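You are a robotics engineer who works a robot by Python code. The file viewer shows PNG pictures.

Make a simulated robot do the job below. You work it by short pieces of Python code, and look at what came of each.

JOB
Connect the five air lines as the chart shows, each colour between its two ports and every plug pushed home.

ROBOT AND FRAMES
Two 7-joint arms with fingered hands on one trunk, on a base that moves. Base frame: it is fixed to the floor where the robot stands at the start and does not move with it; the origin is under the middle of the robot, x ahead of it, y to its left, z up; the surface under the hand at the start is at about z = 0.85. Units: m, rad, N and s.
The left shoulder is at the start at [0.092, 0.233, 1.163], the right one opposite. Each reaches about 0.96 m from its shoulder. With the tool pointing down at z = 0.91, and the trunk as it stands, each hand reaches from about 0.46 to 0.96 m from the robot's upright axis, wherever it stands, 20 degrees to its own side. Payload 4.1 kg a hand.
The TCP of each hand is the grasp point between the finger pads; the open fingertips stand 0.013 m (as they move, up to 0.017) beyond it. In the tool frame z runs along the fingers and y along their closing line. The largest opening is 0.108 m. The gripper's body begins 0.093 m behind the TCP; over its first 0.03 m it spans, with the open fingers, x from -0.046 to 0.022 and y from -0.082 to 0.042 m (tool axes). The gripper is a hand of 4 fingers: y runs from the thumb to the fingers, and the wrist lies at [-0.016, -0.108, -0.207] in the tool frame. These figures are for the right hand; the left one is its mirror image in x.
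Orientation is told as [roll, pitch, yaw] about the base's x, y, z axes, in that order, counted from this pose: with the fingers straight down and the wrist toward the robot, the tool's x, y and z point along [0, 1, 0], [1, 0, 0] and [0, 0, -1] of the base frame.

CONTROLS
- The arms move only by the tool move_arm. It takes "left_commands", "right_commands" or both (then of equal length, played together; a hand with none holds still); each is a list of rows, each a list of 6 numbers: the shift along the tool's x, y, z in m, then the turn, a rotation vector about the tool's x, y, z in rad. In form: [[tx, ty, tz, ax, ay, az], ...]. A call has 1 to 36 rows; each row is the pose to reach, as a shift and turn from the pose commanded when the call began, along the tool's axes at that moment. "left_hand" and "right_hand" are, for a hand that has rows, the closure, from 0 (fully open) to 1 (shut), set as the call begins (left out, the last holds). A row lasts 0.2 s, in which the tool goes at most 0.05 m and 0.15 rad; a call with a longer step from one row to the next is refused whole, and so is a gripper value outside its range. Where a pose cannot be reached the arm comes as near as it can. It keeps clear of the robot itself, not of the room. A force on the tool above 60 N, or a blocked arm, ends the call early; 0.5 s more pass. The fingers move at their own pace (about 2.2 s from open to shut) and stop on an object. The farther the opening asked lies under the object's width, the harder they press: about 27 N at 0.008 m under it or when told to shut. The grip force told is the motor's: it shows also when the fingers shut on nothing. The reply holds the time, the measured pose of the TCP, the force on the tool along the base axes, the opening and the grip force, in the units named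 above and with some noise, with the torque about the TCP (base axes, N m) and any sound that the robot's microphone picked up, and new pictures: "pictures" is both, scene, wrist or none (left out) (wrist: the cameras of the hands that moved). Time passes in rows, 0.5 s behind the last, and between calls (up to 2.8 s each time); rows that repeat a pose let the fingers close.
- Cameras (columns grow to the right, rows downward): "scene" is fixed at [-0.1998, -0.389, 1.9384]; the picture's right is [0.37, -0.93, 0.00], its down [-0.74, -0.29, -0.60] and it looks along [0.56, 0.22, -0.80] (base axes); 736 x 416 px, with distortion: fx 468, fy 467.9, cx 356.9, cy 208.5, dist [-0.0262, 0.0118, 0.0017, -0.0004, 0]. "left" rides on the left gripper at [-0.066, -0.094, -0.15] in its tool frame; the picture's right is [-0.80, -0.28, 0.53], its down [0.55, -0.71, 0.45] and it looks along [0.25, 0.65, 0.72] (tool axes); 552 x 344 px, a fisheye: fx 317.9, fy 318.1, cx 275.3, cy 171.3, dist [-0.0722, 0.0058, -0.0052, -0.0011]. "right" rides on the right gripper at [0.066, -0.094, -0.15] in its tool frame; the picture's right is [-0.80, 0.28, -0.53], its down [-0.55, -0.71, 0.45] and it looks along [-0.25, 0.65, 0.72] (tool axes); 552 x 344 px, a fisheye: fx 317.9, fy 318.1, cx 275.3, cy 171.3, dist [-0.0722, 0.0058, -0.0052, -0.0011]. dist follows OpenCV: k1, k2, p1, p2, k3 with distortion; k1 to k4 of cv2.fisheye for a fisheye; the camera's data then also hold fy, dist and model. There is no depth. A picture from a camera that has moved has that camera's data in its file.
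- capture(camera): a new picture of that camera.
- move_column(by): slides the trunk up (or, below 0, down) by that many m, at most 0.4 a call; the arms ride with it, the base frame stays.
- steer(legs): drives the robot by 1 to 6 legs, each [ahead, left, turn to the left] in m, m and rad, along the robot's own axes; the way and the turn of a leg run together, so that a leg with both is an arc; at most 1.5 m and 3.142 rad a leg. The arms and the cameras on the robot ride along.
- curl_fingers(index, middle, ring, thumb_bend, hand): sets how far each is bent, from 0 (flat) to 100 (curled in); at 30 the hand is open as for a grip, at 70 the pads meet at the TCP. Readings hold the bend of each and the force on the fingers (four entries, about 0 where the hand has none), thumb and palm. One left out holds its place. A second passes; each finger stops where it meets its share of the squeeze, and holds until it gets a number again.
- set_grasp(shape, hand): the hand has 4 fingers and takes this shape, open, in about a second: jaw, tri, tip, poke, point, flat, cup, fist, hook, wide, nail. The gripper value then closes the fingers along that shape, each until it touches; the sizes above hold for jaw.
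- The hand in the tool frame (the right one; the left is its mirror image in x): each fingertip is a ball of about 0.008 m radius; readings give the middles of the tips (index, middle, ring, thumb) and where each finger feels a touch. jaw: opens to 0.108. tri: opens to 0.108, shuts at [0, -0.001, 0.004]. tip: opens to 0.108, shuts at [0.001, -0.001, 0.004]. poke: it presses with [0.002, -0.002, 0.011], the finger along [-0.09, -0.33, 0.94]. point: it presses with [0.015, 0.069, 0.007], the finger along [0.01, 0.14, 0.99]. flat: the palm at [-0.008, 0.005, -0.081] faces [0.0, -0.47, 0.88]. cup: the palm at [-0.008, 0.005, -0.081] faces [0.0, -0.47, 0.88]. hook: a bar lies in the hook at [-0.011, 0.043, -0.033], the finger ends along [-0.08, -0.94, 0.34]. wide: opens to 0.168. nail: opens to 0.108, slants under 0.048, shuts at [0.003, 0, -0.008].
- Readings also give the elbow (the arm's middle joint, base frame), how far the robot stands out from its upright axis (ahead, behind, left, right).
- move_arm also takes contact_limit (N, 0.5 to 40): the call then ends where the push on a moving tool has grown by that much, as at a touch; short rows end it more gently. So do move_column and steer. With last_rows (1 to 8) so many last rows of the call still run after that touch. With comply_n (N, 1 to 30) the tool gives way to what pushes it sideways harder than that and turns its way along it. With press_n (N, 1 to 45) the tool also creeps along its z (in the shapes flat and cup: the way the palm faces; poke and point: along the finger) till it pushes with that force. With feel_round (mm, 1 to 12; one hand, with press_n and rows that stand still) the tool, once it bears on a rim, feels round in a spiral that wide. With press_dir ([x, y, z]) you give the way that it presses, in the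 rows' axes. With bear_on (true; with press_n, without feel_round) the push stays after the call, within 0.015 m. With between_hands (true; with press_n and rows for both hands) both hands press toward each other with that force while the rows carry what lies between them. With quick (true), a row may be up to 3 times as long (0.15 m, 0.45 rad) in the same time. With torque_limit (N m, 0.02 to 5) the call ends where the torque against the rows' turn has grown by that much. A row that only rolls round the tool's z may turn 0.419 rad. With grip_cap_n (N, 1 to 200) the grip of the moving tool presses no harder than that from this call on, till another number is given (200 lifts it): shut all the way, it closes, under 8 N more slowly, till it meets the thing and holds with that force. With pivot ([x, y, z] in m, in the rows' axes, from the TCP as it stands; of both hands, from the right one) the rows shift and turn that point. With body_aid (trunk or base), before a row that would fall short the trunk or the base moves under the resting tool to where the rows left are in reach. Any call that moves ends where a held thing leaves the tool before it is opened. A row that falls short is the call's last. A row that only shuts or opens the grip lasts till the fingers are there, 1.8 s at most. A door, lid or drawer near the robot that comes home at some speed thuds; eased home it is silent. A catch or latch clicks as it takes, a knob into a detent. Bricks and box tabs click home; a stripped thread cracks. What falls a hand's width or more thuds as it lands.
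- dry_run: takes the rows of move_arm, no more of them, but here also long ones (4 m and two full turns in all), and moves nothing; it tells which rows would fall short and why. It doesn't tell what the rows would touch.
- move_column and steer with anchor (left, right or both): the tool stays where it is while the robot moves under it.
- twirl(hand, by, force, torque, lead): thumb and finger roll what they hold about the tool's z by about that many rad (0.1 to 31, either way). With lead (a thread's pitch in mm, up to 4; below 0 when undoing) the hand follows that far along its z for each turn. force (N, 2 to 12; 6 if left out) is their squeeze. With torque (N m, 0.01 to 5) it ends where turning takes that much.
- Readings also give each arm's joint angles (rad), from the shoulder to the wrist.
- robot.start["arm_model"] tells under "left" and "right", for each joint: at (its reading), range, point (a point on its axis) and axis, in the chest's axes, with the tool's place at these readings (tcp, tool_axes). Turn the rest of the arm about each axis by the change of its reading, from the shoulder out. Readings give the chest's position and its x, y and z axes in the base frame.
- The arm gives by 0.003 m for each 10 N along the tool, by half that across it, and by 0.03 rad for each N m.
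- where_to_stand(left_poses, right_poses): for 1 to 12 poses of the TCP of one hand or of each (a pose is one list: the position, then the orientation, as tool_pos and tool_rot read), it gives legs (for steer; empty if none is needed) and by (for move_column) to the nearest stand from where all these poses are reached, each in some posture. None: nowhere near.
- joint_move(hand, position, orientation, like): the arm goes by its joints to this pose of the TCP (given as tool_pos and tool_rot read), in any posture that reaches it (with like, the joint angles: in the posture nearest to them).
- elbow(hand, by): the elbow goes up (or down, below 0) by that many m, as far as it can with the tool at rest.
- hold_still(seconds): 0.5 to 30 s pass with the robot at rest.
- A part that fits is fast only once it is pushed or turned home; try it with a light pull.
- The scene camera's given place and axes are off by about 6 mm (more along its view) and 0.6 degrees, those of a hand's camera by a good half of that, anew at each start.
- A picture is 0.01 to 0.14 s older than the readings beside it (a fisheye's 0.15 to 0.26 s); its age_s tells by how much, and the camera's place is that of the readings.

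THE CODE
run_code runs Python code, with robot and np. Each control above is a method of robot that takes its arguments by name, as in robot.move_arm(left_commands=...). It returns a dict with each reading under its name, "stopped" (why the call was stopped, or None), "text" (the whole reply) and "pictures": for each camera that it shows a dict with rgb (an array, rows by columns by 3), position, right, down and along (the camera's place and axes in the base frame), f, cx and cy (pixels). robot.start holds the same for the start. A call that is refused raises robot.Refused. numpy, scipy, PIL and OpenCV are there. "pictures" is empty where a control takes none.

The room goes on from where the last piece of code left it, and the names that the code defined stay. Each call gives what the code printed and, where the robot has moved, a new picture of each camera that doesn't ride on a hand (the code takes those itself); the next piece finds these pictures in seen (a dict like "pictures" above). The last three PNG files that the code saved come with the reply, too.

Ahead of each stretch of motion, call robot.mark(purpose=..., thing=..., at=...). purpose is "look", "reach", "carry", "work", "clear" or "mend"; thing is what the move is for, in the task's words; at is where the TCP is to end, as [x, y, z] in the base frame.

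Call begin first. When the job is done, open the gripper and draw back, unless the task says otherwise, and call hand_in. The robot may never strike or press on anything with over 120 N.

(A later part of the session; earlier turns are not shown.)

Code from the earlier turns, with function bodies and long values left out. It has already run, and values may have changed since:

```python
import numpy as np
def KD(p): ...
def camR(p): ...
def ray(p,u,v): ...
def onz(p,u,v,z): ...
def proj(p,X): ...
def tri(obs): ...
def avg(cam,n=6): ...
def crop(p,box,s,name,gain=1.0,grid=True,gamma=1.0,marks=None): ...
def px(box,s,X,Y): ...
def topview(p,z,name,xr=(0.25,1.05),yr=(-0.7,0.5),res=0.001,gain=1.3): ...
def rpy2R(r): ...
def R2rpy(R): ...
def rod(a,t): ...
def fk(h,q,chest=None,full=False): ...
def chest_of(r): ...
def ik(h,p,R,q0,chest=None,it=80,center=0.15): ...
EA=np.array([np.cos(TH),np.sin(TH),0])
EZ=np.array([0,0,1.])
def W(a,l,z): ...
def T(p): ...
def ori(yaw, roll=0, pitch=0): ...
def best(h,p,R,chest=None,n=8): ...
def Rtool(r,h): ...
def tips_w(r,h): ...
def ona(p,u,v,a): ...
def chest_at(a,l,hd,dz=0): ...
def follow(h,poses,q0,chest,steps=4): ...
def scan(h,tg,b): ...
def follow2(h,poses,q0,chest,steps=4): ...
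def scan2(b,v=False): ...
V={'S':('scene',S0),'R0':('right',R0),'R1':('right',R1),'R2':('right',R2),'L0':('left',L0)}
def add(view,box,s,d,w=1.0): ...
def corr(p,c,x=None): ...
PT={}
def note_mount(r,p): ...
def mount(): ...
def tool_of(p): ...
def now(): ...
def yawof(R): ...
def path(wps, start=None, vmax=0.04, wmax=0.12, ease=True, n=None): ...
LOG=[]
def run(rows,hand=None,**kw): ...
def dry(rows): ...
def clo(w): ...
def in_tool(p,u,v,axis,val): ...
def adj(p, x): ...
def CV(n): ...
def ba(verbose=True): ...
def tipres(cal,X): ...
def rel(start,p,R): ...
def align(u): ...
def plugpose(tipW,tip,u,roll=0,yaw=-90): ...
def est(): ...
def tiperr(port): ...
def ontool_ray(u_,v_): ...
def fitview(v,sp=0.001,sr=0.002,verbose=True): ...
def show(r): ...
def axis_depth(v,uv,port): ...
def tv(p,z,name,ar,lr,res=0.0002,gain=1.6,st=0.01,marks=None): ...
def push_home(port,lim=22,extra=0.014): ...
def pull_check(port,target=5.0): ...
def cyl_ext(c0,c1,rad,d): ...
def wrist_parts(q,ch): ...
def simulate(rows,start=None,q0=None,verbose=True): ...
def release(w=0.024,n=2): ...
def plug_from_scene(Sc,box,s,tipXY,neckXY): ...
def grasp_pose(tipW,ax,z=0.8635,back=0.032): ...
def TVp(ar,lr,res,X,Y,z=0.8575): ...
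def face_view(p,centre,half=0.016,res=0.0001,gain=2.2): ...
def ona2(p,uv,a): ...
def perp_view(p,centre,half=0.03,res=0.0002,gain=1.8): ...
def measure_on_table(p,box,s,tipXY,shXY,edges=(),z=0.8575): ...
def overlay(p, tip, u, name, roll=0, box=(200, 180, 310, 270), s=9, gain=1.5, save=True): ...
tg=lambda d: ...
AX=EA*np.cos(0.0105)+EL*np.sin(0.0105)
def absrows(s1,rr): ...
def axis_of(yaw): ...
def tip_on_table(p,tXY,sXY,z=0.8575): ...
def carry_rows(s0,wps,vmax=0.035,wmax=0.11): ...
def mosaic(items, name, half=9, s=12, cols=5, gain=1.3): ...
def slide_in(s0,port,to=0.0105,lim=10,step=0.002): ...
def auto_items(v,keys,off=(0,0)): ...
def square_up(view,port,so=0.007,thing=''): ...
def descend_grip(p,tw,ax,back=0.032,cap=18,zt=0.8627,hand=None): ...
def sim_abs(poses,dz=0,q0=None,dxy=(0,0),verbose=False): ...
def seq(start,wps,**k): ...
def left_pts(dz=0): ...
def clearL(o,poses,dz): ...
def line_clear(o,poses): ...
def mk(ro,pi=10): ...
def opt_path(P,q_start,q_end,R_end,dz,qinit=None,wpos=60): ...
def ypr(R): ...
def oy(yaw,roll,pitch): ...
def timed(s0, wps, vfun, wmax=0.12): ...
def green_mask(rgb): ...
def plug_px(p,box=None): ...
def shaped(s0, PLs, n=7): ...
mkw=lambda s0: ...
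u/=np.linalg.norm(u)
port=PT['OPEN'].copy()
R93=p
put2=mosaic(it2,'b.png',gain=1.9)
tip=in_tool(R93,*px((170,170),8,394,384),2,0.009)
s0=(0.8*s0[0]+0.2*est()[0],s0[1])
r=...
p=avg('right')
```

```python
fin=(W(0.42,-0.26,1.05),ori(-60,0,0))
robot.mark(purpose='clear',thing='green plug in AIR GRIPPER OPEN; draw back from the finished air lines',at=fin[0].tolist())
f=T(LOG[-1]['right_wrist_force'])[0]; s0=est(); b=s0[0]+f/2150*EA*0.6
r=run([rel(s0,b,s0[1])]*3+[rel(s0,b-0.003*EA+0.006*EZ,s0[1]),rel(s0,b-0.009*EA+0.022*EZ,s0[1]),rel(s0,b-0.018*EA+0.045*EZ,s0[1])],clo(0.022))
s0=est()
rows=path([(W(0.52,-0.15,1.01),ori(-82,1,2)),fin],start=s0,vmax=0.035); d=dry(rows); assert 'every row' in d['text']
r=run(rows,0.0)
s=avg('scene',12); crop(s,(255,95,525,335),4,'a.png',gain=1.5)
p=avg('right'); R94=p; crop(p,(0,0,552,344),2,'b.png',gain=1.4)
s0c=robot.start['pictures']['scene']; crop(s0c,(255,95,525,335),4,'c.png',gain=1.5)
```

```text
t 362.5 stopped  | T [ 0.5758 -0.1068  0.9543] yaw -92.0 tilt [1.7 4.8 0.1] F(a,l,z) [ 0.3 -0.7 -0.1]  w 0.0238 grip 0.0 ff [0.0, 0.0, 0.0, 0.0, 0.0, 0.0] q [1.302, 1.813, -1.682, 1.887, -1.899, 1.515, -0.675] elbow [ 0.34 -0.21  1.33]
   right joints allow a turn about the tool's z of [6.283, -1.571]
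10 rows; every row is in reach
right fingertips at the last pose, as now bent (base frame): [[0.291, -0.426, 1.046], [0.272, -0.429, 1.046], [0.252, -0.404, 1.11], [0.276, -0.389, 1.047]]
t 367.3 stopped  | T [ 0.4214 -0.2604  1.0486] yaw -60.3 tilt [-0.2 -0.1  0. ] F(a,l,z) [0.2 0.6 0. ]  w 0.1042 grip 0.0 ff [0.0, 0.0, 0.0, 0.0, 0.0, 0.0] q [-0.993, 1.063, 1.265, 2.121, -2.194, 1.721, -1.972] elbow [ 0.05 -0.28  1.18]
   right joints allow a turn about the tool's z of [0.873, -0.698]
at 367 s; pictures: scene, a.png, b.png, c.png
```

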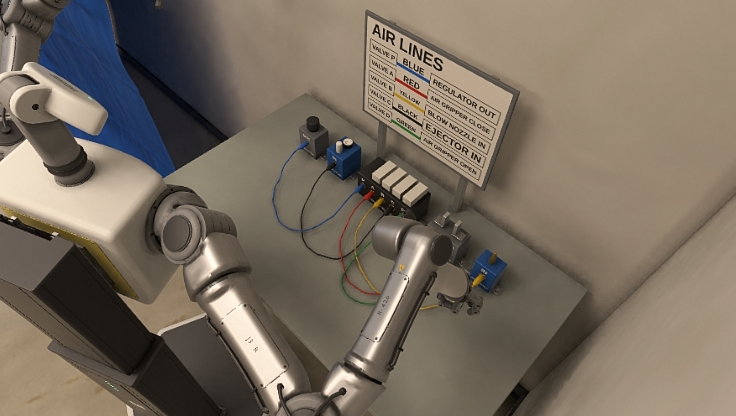

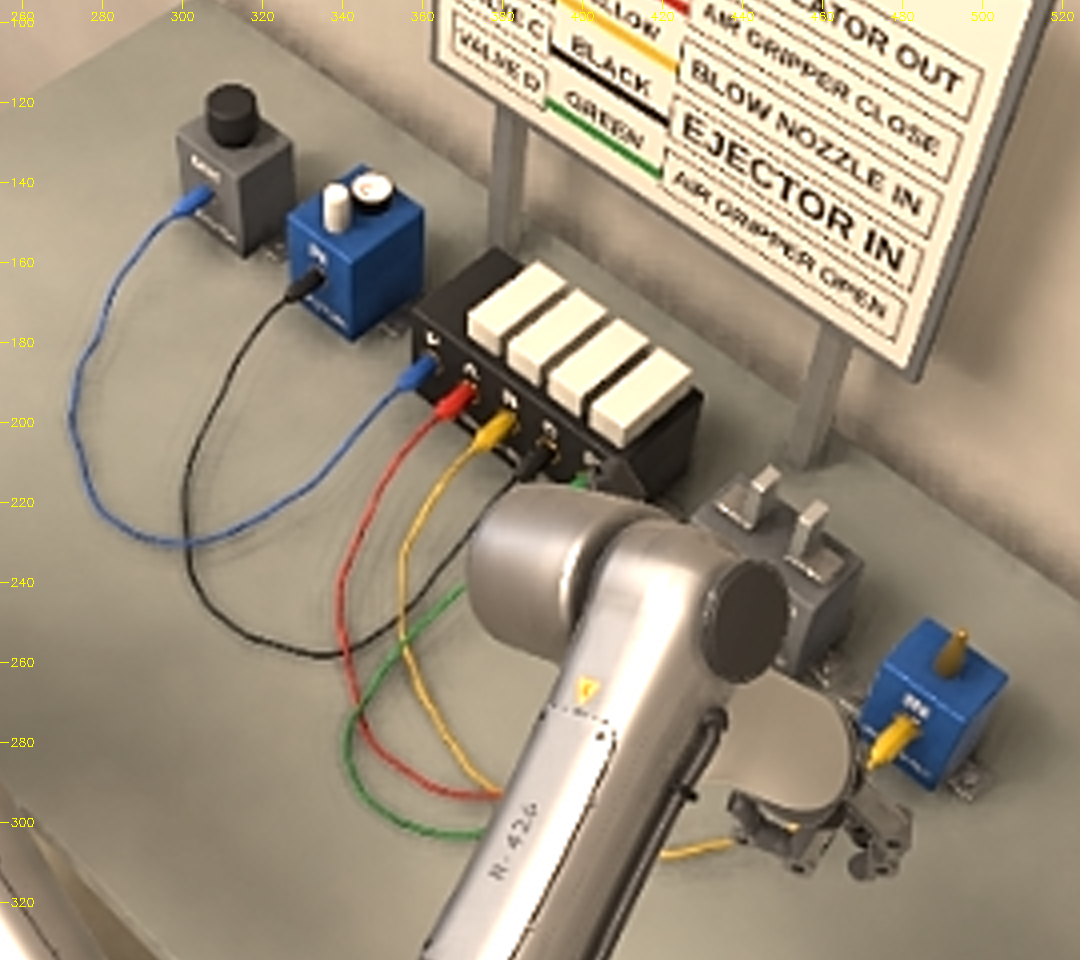

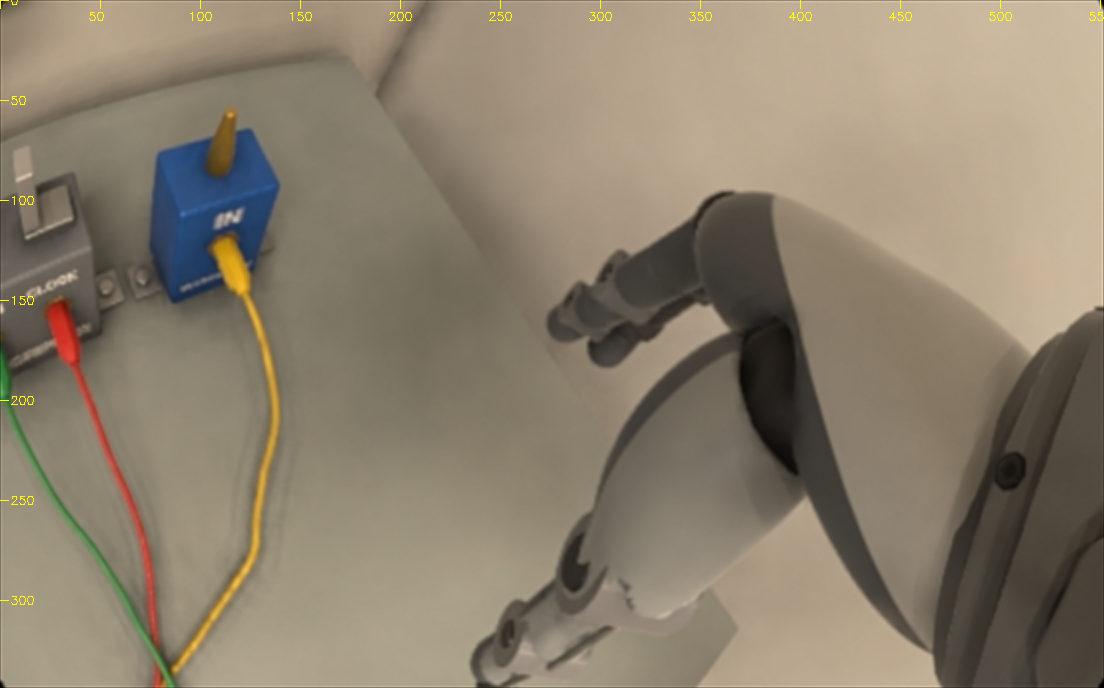

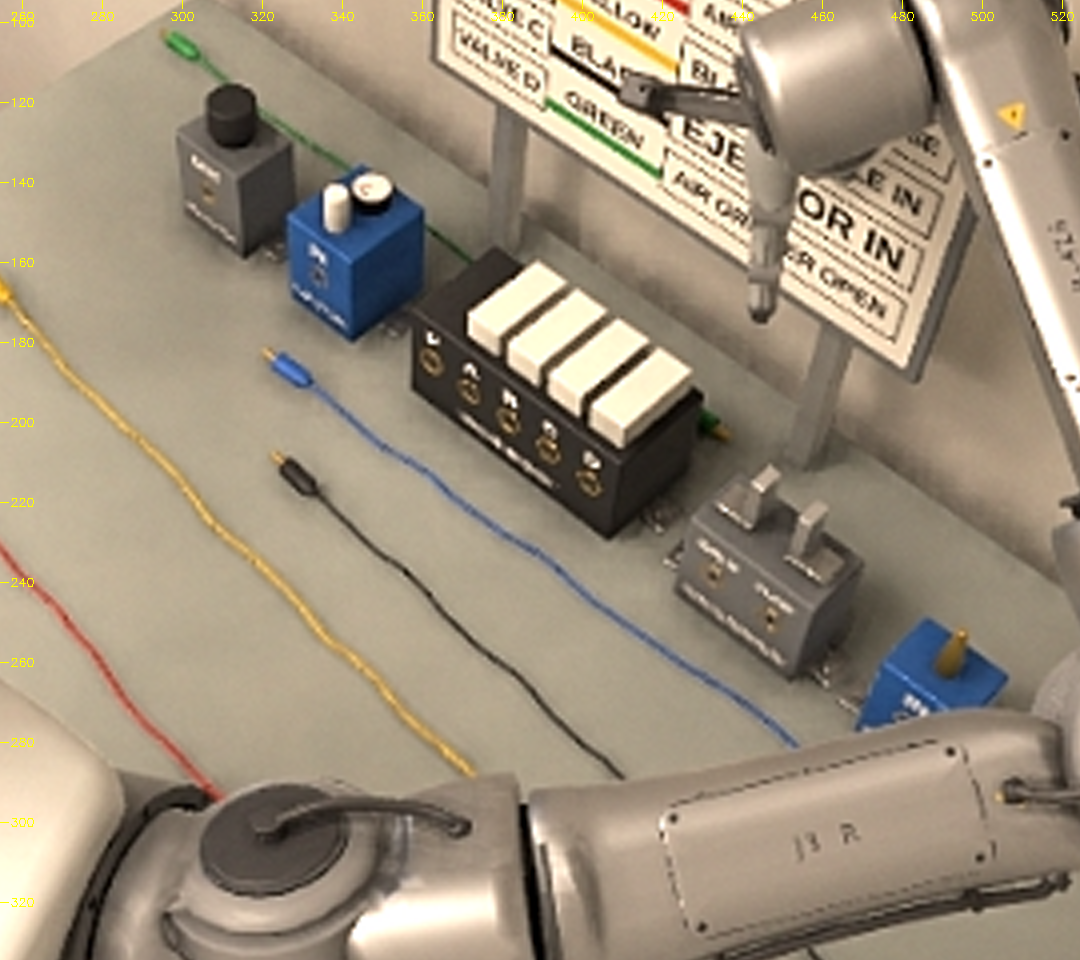

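```python
V['R94']=('right',R94); c=corr(R94,'right')
mk=[proj(c,np.array([PT[k]-0.0353*AX]))[0] for k in ('OPEN','CLOSE','NOZ')]+[proj(c,PT[k][None])[0] for k in ('OPEN','CLOSE','NOZ')]
crop(R94,(-5,105,145,215),7,'a.png',gain=1.8,marks=mk)
print([(r['t'],r.get('heard')) for r in LOG if r.get('heard')])
print([(r['t'],r['stopped'][:70]) for r in LOG if r['stopped']])
print('max force',max(np.linalg.norm(r['right_wrist_force']) for r in LOG))
print(LOG[-1]['text'][-700:])
```

```text
[(107.5, 'snap'), (137.4, 'snap'), (165.1, 'snap'), (189.0, 'snap'), (210.3, 'snap'), (228.3, 'snap'), (248.7, 'snap'), (274.2, 'snap'), (338.0, 'snap'), (359.1, 'snap')]
[(9.5, 'stopped in row 3 (right hand): the force on the tool changed by as muc'), (11.6, 'stopped in row 8 (right hand): the force on the tool changed by as muc'), (12.5, 'stopped in row 2 (right hand): the force on the tool changed by as muc'), (15.2, 'stopped in row 4 (right hand): the held thing left the tool; the comma'), (35.5, 'stopped in row 13 (right hand): the force on the tool changed by as mu'), (42.1, 'stopped in row 11 (right hand): the force on the tool changed by as mu'), (46.0, 'stopped in row 15 (right hand): the force on the tool changed by as mu'), (56.0, 'stopped in row 9 (right hand): the held thing left the tool; the comma'), (79.8, 'stopped in row 14 (right hand): the force on the tool changed by as mu'), (130.7, 'stopped in row 11 (right hand): the force on the tool changed by as mu'), (134.7, 'stopped in row 12 (right hand): the force on the tool changed by as mu'), (137.4, 'stopped in row 9 (right hand): the force on the tool changed by as muc'), (228.3, 'stopped in row 10 (right hand): the force on the tool changed by as mu')]
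max force 27.532163009832697
dth: 0.1042
right_grip_force: 0.0
right_shape: tri
right_bend: [30.0, 30.0, 95.0, 33.0]
right_finger forces: [0.0, 0.0, 0.0, 0.0, 0.0, 0.0]
right_fingertips: [[0.0099, 0.0603, 0.0043], [-0.0091, 0.0621, 0.004], [-0.0267, -0.0078, -0.0598], [-0.0073, -0.0606, 0.0021]]
right_joint angles: [-0.993, 1.063, 1.265, 2.121, -2.194, 1.721, -1.972]
right_elbow: [-0.0742, -0.2776, 1.1783]
right joints allow a turn about the tool's z of: [0.873, -0.698]
trunk travel left (down, up): [-0.729, 0.211]
robot x, y, heading: [0.0851, 0.2759, 0.005]
stands out: [0.728, 0.289, 0.532, 0.769]
chest position: [0.087, 0.2738, 1.2219]
chest axes: [[1.0, 0.0027, -0.002], [-0.0027, 1.0, 0.0013], [0.002, -0.0013, 1.0]]
at 367 s; pictures: a.png
```

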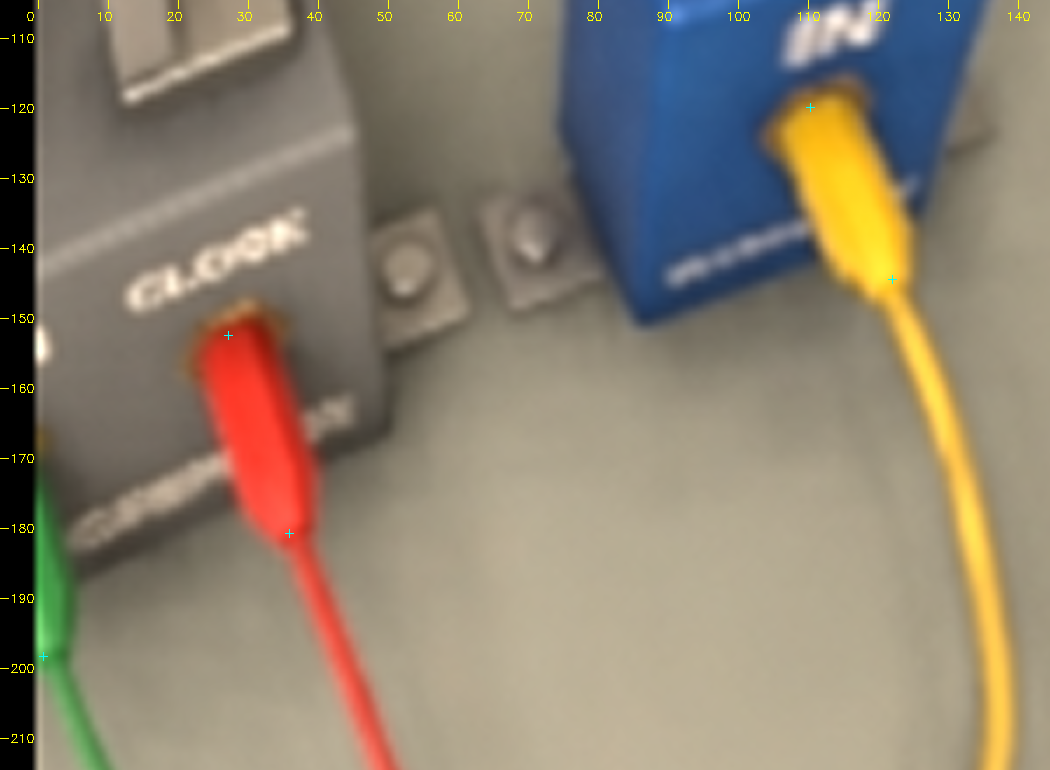

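Request:
hand_in()

```text
Handed in.
```

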